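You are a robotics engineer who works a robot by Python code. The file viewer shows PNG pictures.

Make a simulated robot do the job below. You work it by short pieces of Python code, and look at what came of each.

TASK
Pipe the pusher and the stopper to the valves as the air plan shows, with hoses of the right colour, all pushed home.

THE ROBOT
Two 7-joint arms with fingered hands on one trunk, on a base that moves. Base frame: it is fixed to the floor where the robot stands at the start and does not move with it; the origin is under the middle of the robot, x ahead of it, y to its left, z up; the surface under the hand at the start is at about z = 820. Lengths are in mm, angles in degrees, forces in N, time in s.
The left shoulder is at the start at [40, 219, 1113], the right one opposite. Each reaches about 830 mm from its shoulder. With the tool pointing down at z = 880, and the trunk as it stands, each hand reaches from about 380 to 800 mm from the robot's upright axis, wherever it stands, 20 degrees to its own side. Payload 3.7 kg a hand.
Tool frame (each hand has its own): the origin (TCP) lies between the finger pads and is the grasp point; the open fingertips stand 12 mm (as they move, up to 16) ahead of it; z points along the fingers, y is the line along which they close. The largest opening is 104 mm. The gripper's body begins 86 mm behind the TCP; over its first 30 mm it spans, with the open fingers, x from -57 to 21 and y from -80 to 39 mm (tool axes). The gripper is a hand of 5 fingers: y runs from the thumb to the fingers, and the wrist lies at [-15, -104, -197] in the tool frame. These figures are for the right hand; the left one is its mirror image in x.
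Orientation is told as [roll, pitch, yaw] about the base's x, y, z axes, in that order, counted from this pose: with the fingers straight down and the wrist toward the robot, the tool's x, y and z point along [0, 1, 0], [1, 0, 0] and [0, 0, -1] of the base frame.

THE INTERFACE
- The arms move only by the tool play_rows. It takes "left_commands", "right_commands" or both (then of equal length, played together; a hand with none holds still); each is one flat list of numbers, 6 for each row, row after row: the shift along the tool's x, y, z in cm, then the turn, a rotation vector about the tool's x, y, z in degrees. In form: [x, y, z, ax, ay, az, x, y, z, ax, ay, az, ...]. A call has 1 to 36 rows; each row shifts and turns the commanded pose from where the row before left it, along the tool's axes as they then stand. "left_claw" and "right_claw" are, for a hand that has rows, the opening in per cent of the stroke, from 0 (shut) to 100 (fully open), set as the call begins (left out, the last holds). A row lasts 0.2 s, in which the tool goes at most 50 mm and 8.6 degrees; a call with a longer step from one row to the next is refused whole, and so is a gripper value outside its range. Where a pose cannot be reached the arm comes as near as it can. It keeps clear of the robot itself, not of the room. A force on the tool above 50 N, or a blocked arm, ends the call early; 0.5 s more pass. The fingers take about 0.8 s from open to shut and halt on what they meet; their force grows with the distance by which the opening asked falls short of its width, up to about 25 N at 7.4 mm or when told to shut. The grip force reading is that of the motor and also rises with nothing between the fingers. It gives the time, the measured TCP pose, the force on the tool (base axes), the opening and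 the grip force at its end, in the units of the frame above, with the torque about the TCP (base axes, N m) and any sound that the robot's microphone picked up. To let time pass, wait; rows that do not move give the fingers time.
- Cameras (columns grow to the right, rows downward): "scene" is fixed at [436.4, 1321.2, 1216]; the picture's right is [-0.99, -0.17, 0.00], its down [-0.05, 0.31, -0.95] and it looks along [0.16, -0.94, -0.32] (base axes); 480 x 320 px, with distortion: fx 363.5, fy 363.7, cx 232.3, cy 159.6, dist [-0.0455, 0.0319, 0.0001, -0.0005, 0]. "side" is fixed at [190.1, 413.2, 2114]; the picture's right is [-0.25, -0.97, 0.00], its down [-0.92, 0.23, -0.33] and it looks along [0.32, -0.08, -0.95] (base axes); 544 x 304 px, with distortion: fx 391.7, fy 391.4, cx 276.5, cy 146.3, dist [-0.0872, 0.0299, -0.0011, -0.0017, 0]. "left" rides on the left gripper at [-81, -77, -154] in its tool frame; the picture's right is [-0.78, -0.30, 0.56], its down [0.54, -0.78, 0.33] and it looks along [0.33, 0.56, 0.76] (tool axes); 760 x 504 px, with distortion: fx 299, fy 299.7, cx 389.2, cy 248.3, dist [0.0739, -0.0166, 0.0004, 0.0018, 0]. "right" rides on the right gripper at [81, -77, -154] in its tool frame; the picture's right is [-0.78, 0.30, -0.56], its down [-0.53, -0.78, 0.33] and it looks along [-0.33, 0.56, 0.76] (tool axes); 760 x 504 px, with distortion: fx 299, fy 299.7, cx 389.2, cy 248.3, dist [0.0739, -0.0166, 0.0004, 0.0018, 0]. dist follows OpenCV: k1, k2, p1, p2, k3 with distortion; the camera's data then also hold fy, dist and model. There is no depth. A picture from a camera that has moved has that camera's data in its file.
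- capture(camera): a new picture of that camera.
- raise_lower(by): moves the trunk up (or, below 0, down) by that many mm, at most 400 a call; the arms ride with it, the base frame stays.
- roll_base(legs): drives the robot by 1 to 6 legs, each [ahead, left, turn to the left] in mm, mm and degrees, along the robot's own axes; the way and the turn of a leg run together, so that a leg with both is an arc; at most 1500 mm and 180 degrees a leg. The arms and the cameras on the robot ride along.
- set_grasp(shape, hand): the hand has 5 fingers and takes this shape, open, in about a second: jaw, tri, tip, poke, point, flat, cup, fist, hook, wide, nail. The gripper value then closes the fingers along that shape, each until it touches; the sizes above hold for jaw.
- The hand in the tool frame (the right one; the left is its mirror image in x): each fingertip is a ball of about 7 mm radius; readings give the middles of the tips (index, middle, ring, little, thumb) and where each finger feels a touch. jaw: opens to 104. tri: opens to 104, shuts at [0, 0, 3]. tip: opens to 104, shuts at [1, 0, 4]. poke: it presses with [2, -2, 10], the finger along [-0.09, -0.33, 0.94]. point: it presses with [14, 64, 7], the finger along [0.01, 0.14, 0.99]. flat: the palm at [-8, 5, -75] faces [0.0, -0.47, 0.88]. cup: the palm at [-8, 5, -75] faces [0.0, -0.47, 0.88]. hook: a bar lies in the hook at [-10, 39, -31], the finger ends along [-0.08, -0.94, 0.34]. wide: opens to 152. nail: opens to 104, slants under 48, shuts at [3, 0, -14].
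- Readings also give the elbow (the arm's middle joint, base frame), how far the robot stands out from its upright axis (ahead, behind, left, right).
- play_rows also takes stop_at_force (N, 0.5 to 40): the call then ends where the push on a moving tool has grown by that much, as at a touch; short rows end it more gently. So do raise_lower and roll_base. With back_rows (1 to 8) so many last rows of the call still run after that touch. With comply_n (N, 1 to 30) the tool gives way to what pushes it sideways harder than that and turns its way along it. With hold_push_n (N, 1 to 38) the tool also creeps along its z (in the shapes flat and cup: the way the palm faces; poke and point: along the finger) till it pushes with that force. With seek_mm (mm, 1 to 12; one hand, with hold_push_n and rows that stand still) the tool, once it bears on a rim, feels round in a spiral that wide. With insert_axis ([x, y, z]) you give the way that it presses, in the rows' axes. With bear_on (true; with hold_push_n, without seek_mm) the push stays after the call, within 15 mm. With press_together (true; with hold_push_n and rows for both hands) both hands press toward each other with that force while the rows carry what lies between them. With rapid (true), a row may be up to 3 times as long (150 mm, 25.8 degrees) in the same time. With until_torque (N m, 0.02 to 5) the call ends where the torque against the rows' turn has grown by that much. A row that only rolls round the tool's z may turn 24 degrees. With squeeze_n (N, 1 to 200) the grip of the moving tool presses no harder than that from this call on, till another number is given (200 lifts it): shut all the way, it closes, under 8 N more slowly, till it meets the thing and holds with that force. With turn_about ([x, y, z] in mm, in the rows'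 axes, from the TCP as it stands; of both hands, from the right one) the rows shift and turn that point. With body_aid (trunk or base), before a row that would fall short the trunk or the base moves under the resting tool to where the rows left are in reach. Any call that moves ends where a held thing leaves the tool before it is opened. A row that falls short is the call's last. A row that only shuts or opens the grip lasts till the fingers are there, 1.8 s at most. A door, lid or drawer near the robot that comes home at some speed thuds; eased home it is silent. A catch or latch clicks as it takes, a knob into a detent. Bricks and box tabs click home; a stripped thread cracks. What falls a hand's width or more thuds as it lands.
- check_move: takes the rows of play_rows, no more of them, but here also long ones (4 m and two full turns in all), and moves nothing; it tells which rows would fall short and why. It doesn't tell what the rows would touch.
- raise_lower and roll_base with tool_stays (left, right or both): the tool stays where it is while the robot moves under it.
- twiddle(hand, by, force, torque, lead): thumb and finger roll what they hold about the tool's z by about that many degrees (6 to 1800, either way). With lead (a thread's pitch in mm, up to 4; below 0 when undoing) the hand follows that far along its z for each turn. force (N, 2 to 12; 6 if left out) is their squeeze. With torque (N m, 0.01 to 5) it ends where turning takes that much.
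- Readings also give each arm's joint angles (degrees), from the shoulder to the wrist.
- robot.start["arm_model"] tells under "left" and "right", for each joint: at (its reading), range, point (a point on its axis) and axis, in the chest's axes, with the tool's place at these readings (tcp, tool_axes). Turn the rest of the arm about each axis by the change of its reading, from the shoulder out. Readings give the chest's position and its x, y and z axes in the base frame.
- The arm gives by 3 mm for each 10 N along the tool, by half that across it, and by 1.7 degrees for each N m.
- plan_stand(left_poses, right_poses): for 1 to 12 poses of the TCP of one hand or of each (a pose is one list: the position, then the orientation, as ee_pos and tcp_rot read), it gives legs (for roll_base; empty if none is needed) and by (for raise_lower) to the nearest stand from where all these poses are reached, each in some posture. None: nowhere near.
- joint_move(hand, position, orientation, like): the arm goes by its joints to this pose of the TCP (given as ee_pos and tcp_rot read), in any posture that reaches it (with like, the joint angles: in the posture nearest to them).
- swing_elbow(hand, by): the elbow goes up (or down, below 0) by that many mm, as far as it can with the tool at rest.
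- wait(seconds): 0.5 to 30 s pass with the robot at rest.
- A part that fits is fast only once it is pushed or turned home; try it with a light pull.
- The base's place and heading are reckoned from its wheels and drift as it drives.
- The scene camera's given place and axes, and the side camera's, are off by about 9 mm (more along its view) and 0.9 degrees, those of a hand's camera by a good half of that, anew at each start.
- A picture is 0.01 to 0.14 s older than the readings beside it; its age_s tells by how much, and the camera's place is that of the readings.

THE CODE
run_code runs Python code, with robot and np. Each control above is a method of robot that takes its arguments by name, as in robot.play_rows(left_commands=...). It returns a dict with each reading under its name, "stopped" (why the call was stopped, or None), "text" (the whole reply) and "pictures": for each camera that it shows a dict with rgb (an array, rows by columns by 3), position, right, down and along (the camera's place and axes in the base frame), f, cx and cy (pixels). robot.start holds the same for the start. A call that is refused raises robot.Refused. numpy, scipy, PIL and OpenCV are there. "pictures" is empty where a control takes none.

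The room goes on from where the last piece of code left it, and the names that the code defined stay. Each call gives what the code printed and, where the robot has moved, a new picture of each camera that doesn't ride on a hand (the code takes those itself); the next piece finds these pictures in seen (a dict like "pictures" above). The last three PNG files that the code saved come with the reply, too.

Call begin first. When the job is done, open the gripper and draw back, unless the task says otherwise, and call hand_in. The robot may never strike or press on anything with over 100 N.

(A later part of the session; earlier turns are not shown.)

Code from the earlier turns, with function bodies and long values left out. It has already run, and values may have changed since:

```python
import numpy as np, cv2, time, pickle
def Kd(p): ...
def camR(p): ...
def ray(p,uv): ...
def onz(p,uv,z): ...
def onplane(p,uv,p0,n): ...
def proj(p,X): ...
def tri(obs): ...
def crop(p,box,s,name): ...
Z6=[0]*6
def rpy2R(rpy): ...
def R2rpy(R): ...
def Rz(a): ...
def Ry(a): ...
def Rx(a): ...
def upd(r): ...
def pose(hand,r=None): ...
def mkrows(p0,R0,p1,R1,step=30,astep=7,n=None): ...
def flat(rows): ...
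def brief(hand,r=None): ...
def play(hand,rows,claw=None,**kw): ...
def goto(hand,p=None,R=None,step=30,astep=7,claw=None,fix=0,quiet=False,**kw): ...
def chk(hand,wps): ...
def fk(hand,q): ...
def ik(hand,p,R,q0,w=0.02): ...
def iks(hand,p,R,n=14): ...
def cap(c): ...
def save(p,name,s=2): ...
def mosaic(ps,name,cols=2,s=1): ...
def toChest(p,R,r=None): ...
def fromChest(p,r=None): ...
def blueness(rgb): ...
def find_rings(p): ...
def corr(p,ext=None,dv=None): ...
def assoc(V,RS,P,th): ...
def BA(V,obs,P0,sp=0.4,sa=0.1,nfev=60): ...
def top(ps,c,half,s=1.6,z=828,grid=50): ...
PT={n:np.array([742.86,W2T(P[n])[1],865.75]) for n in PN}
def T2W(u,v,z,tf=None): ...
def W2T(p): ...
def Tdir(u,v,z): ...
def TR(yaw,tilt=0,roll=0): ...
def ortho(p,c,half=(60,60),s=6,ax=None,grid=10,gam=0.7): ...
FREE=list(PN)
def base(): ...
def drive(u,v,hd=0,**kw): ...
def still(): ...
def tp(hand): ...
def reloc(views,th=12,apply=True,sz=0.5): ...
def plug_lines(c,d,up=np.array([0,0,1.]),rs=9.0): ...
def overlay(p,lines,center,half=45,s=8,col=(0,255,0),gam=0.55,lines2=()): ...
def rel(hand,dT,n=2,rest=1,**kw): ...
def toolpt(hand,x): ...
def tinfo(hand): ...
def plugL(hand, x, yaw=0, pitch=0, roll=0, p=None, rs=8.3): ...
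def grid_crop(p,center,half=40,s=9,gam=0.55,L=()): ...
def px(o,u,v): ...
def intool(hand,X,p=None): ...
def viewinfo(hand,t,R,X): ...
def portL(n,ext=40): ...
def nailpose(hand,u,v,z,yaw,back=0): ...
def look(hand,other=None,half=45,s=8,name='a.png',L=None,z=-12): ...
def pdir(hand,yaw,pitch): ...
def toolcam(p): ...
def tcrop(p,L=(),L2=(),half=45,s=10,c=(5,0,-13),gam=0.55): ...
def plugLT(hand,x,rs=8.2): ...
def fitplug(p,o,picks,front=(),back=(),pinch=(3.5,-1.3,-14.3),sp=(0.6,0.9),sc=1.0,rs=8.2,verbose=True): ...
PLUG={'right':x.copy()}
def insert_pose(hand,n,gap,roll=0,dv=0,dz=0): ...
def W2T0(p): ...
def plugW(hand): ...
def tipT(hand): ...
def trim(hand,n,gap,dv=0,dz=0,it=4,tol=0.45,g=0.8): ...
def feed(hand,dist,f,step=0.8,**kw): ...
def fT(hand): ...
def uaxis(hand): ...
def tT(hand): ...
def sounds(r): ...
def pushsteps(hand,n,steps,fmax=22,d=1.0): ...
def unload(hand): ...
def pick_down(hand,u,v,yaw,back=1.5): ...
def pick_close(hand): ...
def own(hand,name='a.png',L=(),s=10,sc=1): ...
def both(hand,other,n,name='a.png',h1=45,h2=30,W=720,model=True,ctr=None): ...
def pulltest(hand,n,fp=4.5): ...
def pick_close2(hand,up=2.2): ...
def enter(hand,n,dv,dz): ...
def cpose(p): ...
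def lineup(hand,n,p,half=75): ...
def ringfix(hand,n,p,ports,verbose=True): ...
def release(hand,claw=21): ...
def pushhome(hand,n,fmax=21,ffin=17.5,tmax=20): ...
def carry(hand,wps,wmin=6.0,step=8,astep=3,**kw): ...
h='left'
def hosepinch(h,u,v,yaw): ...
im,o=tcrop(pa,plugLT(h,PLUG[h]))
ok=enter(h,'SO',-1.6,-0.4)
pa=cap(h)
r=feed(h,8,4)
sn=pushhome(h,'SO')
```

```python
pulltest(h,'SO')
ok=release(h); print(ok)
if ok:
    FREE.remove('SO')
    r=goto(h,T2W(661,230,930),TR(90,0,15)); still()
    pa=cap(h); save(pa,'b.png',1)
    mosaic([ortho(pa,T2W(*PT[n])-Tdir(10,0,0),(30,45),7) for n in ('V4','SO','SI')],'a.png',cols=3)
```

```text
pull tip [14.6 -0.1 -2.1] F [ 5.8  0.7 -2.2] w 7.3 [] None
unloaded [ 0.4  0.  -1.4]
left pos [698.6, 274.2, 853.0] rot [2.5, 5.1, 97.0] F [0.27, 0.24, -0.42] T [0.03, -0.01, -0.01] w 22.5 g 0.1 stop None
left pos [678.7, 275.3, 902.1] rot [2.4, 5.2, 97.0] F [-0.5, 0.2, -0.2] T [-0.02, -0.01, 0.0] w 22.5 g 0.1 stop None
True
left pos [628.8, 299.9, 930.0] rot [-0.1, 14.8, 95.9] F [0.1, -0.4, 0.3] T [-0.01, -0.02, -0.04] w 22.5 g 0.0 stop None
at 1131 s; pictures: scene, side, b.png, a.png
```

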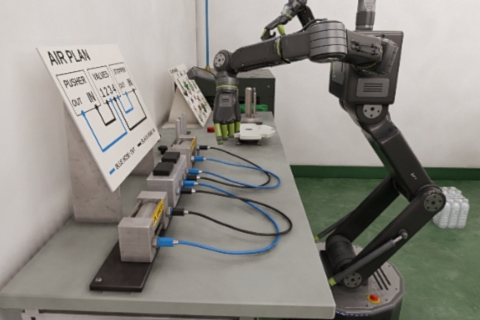

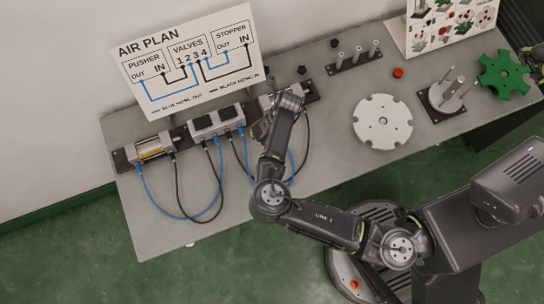

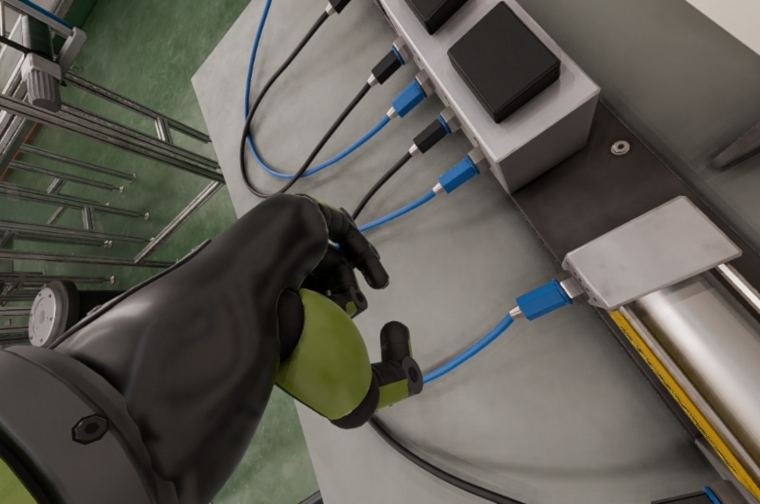

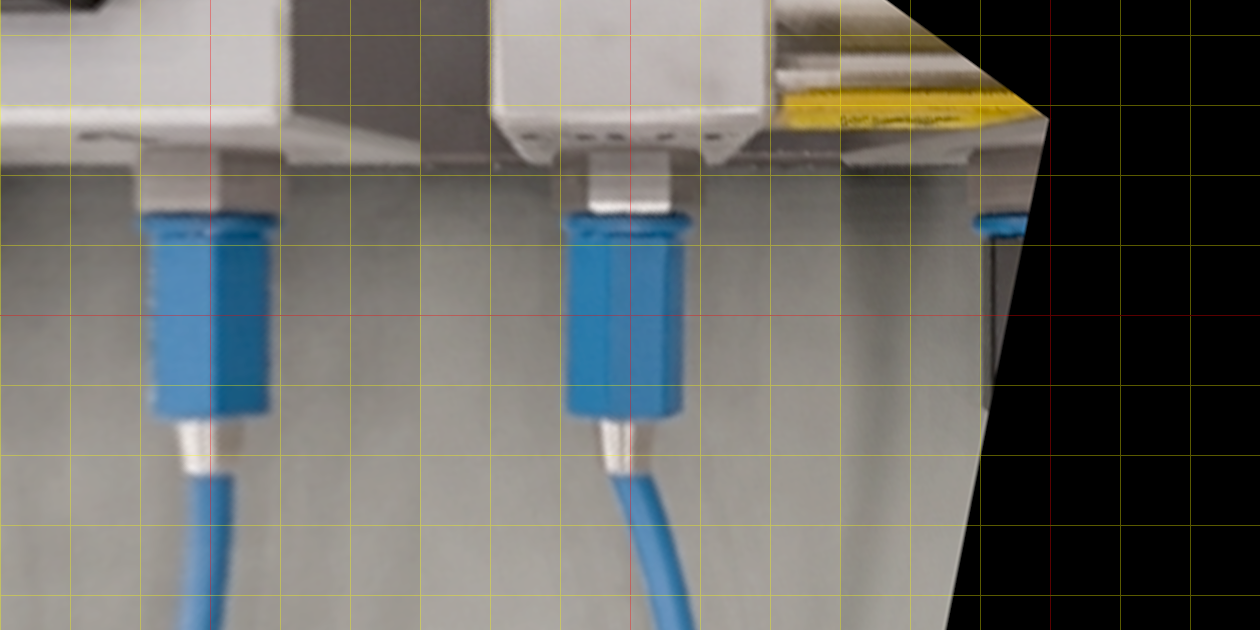

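```python
W=[(T2W(655,400,950),TR(90,0,15)),(T2W(640,560,960),TR(90,0,15))]
print(chk(h,W))
r=goto(h,*W[0],step=25); still(); pv=cap(h)
mosaic([ortho(pv,T2W(733,379,865.75),(95,45),6,grid=10)],'a.png',cols=1); save(pv,'b.png',1)
```

```text
every row is in reach
left fingertips at the last pose, as now bent (base frame): [[573.0, 649.0, 967.0], [563.0, 635.0, 1004.0], [547.0, 633.0, 1013.0], [535.0, 633.0, 1020.0], [577.0, 614.0, 977.0]]
None
left pos [605.2, 470.1, 949.2] rot [0.1, 15.3, 95.9] F [-0.1, 0.1, -0.2] T [0.03, 0.01, 0.06] w 22.4 g 0.0 stop None
at 1134 s; pictures: scene, side, a.png, b.png
```

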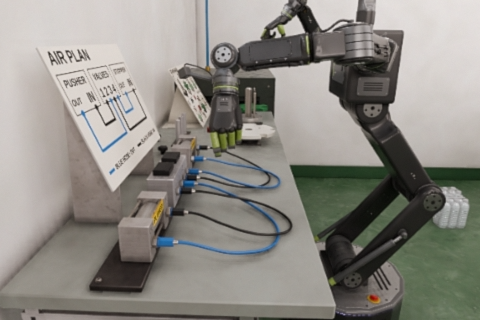

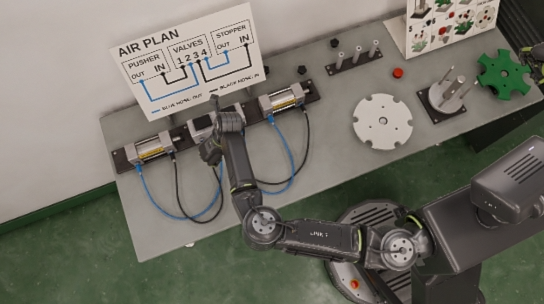

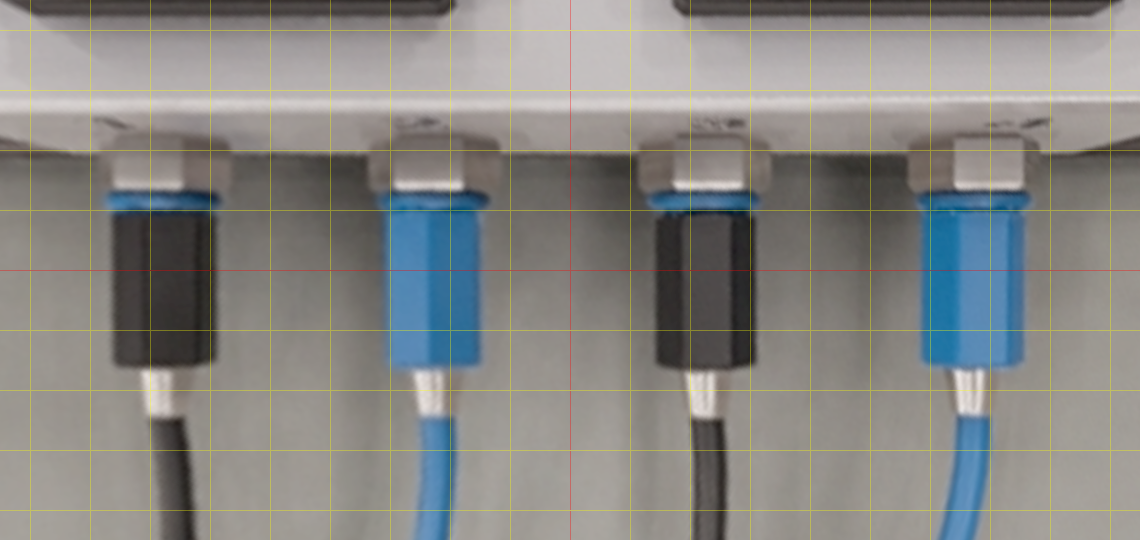

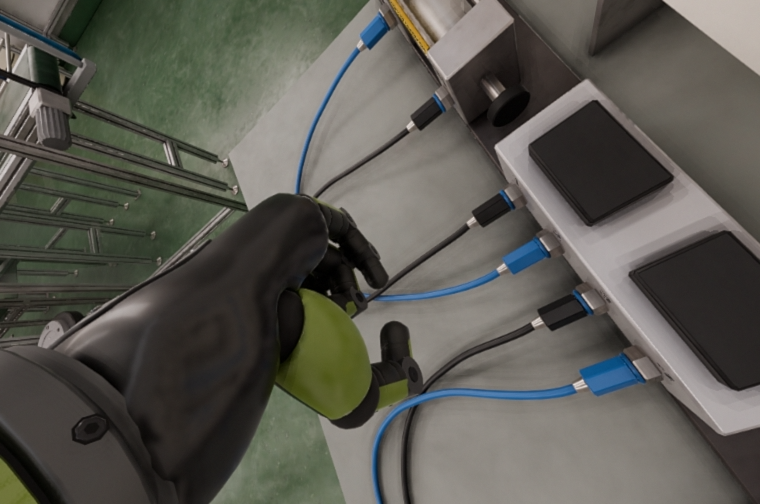

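```python
r=goto(h,*W[1],step=25); still(); pp=cap(h)
mosaic([ortho(pp,T2W(733,619,865.75),(95,45),6,grid=10)],'a.png',cols=1); save(pp,'b.png',1)
W2=[(T2W(600,380,1010),TR(70,0,5)),(T2W(520,330,1080),TR(40,0,0)),(T2W(520,330,1080),TR(10,0,0))]
print(chk(h,W2))
```

```text
left pos [573.5, 626.6, 959.8] rot [-0.2, 15.2, 95.8] F [-1.0, -0.9, -0.1] T [-0.02, -0.01, 0.01] w 22.4 g 0.1 stop None
every row is in reach
left fingertips at the last pose, as now bent (base frame): [[495.0, 389.0, 1093.0], [471.0, 394.0, 1126.0], [464.0, 408.0, 1134.0], [459.0, 420.0, 1141.0], [459.0, 379.0, 1094.0]]
None
at 1137 s; pictures: scene, side, a.png, b.png
```

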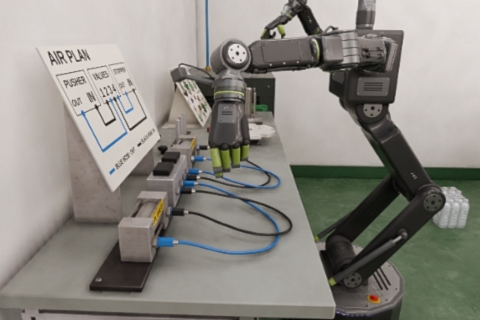

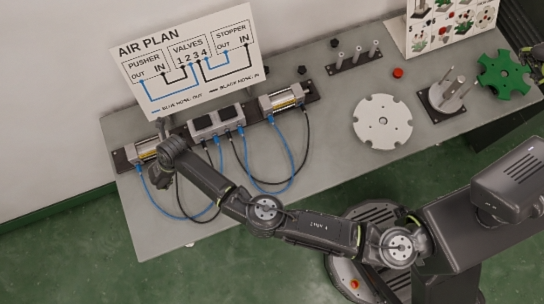

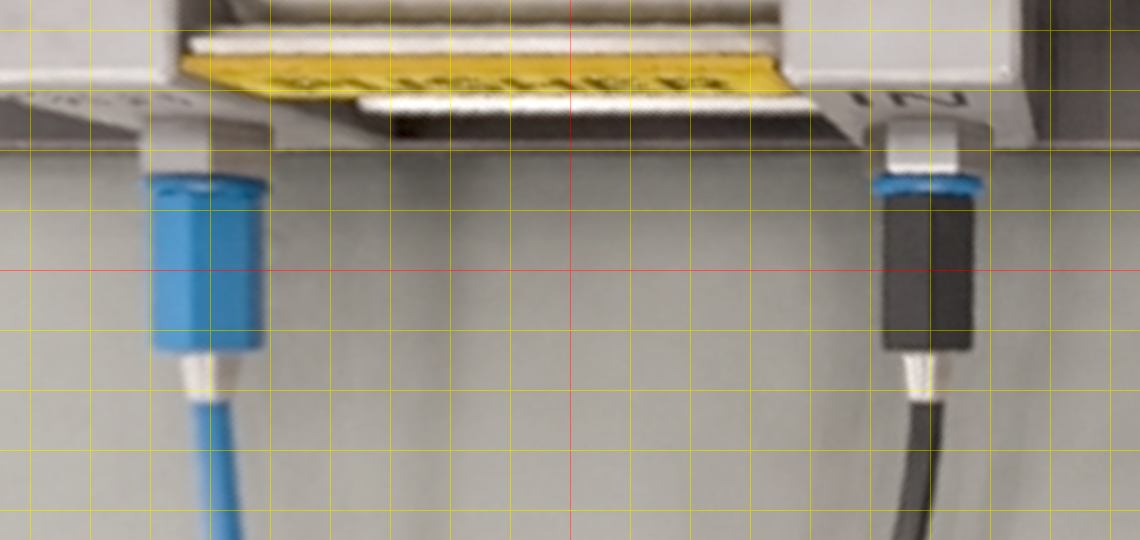

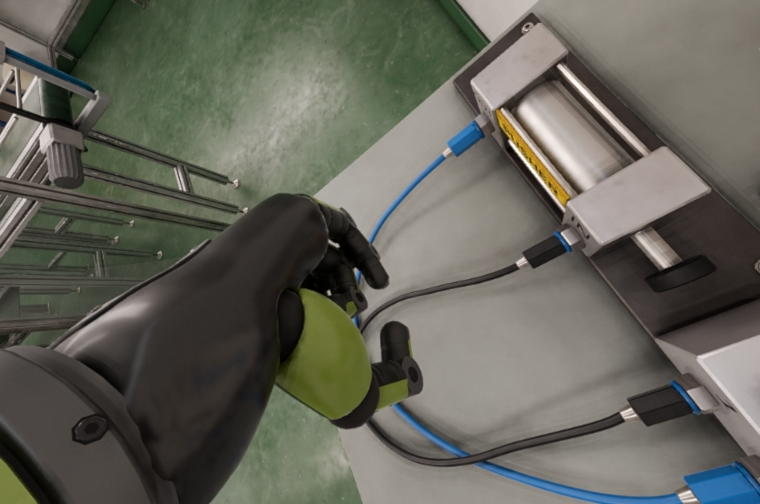

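```python
for p,R in W2[:2]:
    r=goto(h,p,R,step=25)
r=play(h,[Z6]*5,claw=100); brief(h); still()
pf=cap(h); save(pf,'b.png',1)
r=goto(h,T2W(440,420,1100),TR(20,0,0),step=25); still(); brief('right')
s0=robot.start['pictures']['side']['rgb']; s1=cap('side')['rgb']
im=np.vstack([cv2.resize(s,None,fx=2,fy=2,interpolation=cv2.INTER_CUBIC) for s in (s0,s1)])
from PIL import Image; Image.fromarray(im).save('a.png')
```

```text
left pos [551.1, 444.6, 1009.8] rot [0.1, 4.7, 75.8] F [0.1, -0.7, 0.0] T [0.04, 0.03, -0.01] w 22.4 g 0.0 stop None
left pos [478.1, 386.8, 1077.7] rot [0.0, 0.0, 45.7] F [0.7, -0.4, -0.4] T [0.05, -0.02, 0.01] w 22.4 g 0.0 stop None
left pos [478.0, 386.8, 1077.5] rot [-0.3, 0.2, 45.6] F [-0.07, -0.09, -0.19] T [0.0, 0.03, 0.02] w 99.8 g 0.0 stop None
left pos [389.5, 466.4, 1101.2] rot [0.0, -0.2, 26.2] F [0.8, -0.2, 0.3] T [0.02, 0.03, 0.02] w 99.8 g 0.0 stop None
right pos [509.9, -427.4, 1181.9] rot [0.1, 0.0, 6.3] F [-0.26, 0.02, -0.05] T [0.02, 0.01, -0.01] w 28.2 g 0.1 stop None
at 1150 s; pictures: scene, side, b.png, a.png
```

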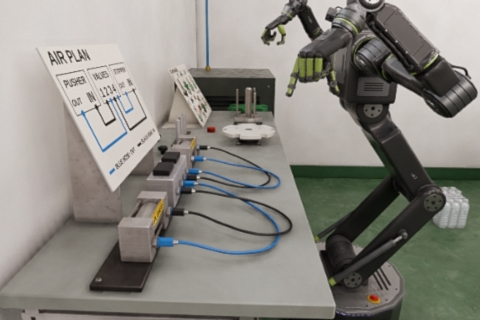

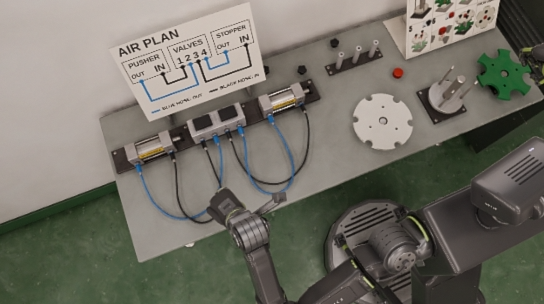

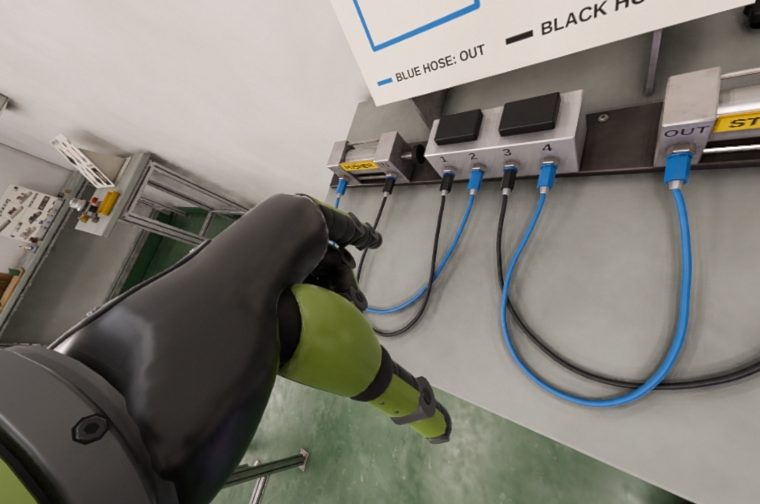

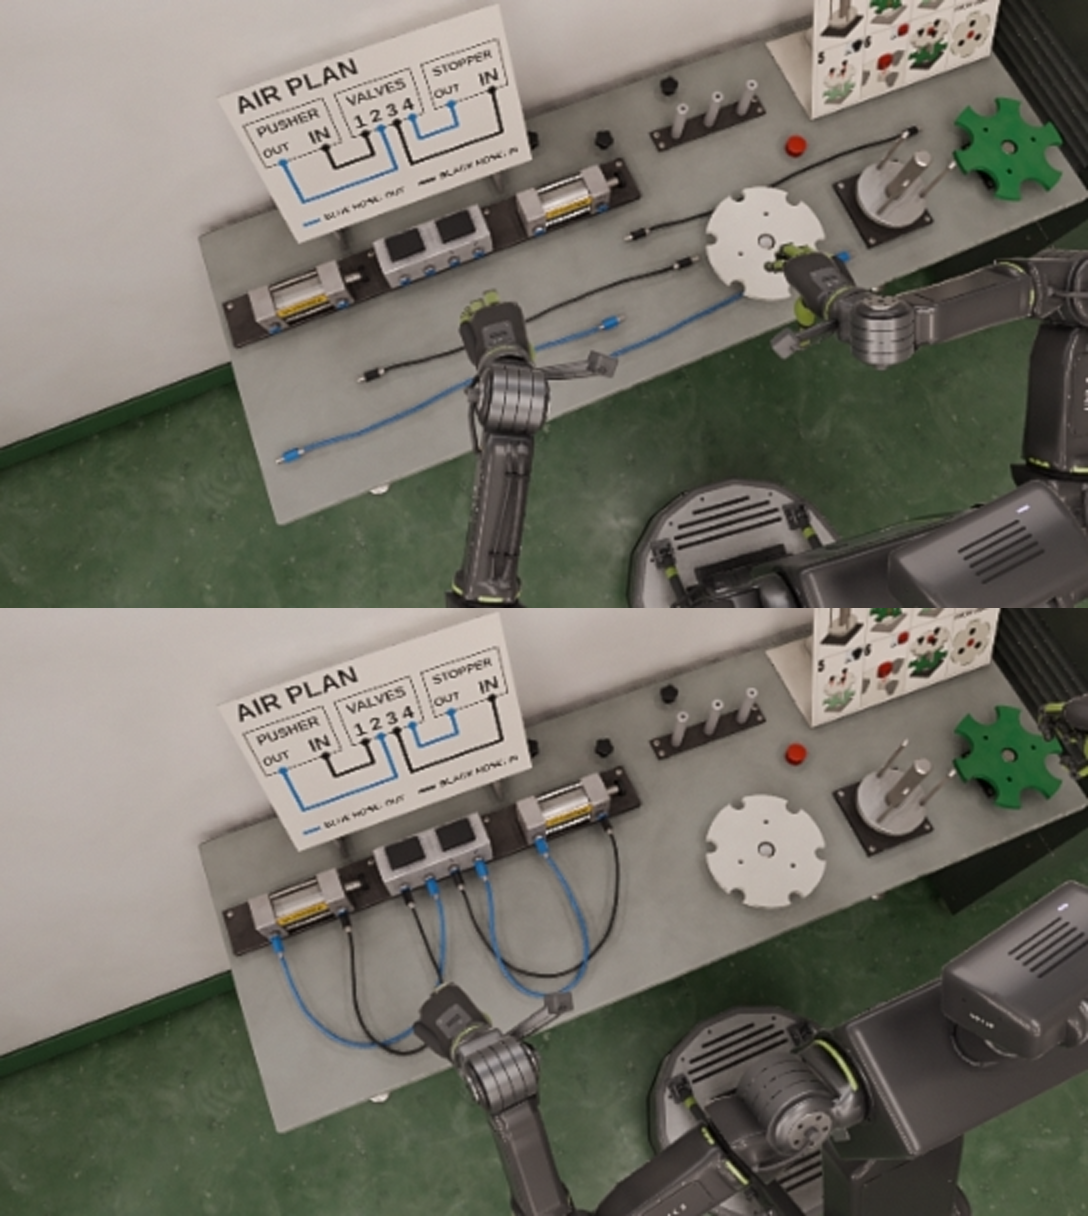

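```python
r=play('right',[Z6]*5,claw=100); brief('right')
r=upd(robot.wait(seconds=3)); print(sounds(r)); brief('left')
```

```text
right pos [512.3, -426.1, 1181.4] rot [0.1, 0.1, 6.3] F [-0.04, 0.05, 0.1] T [0.01, 0.0, 0.0] w 93.0 g 0.1 stop None
[]
left pos [389.6, 466.4, 1101.1] rot [0.0, -0.2, 26.2] F [-0.08, 0.1, -0.03] T [0.01, 0.01, 0.0] w 99.8 g 0.1 stop None
at 1160 s; pictures: scene, side
```

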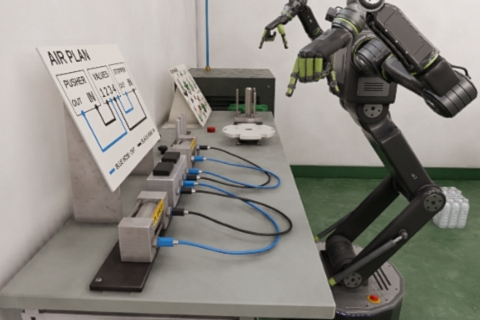

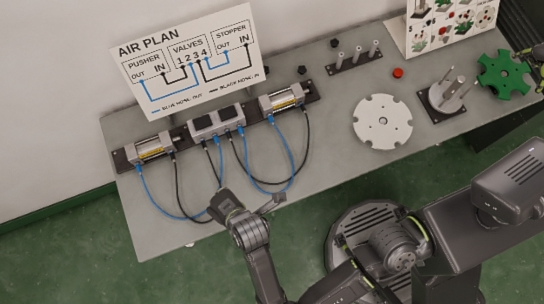

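Request:
hand_in()

```text
Handed in.
```

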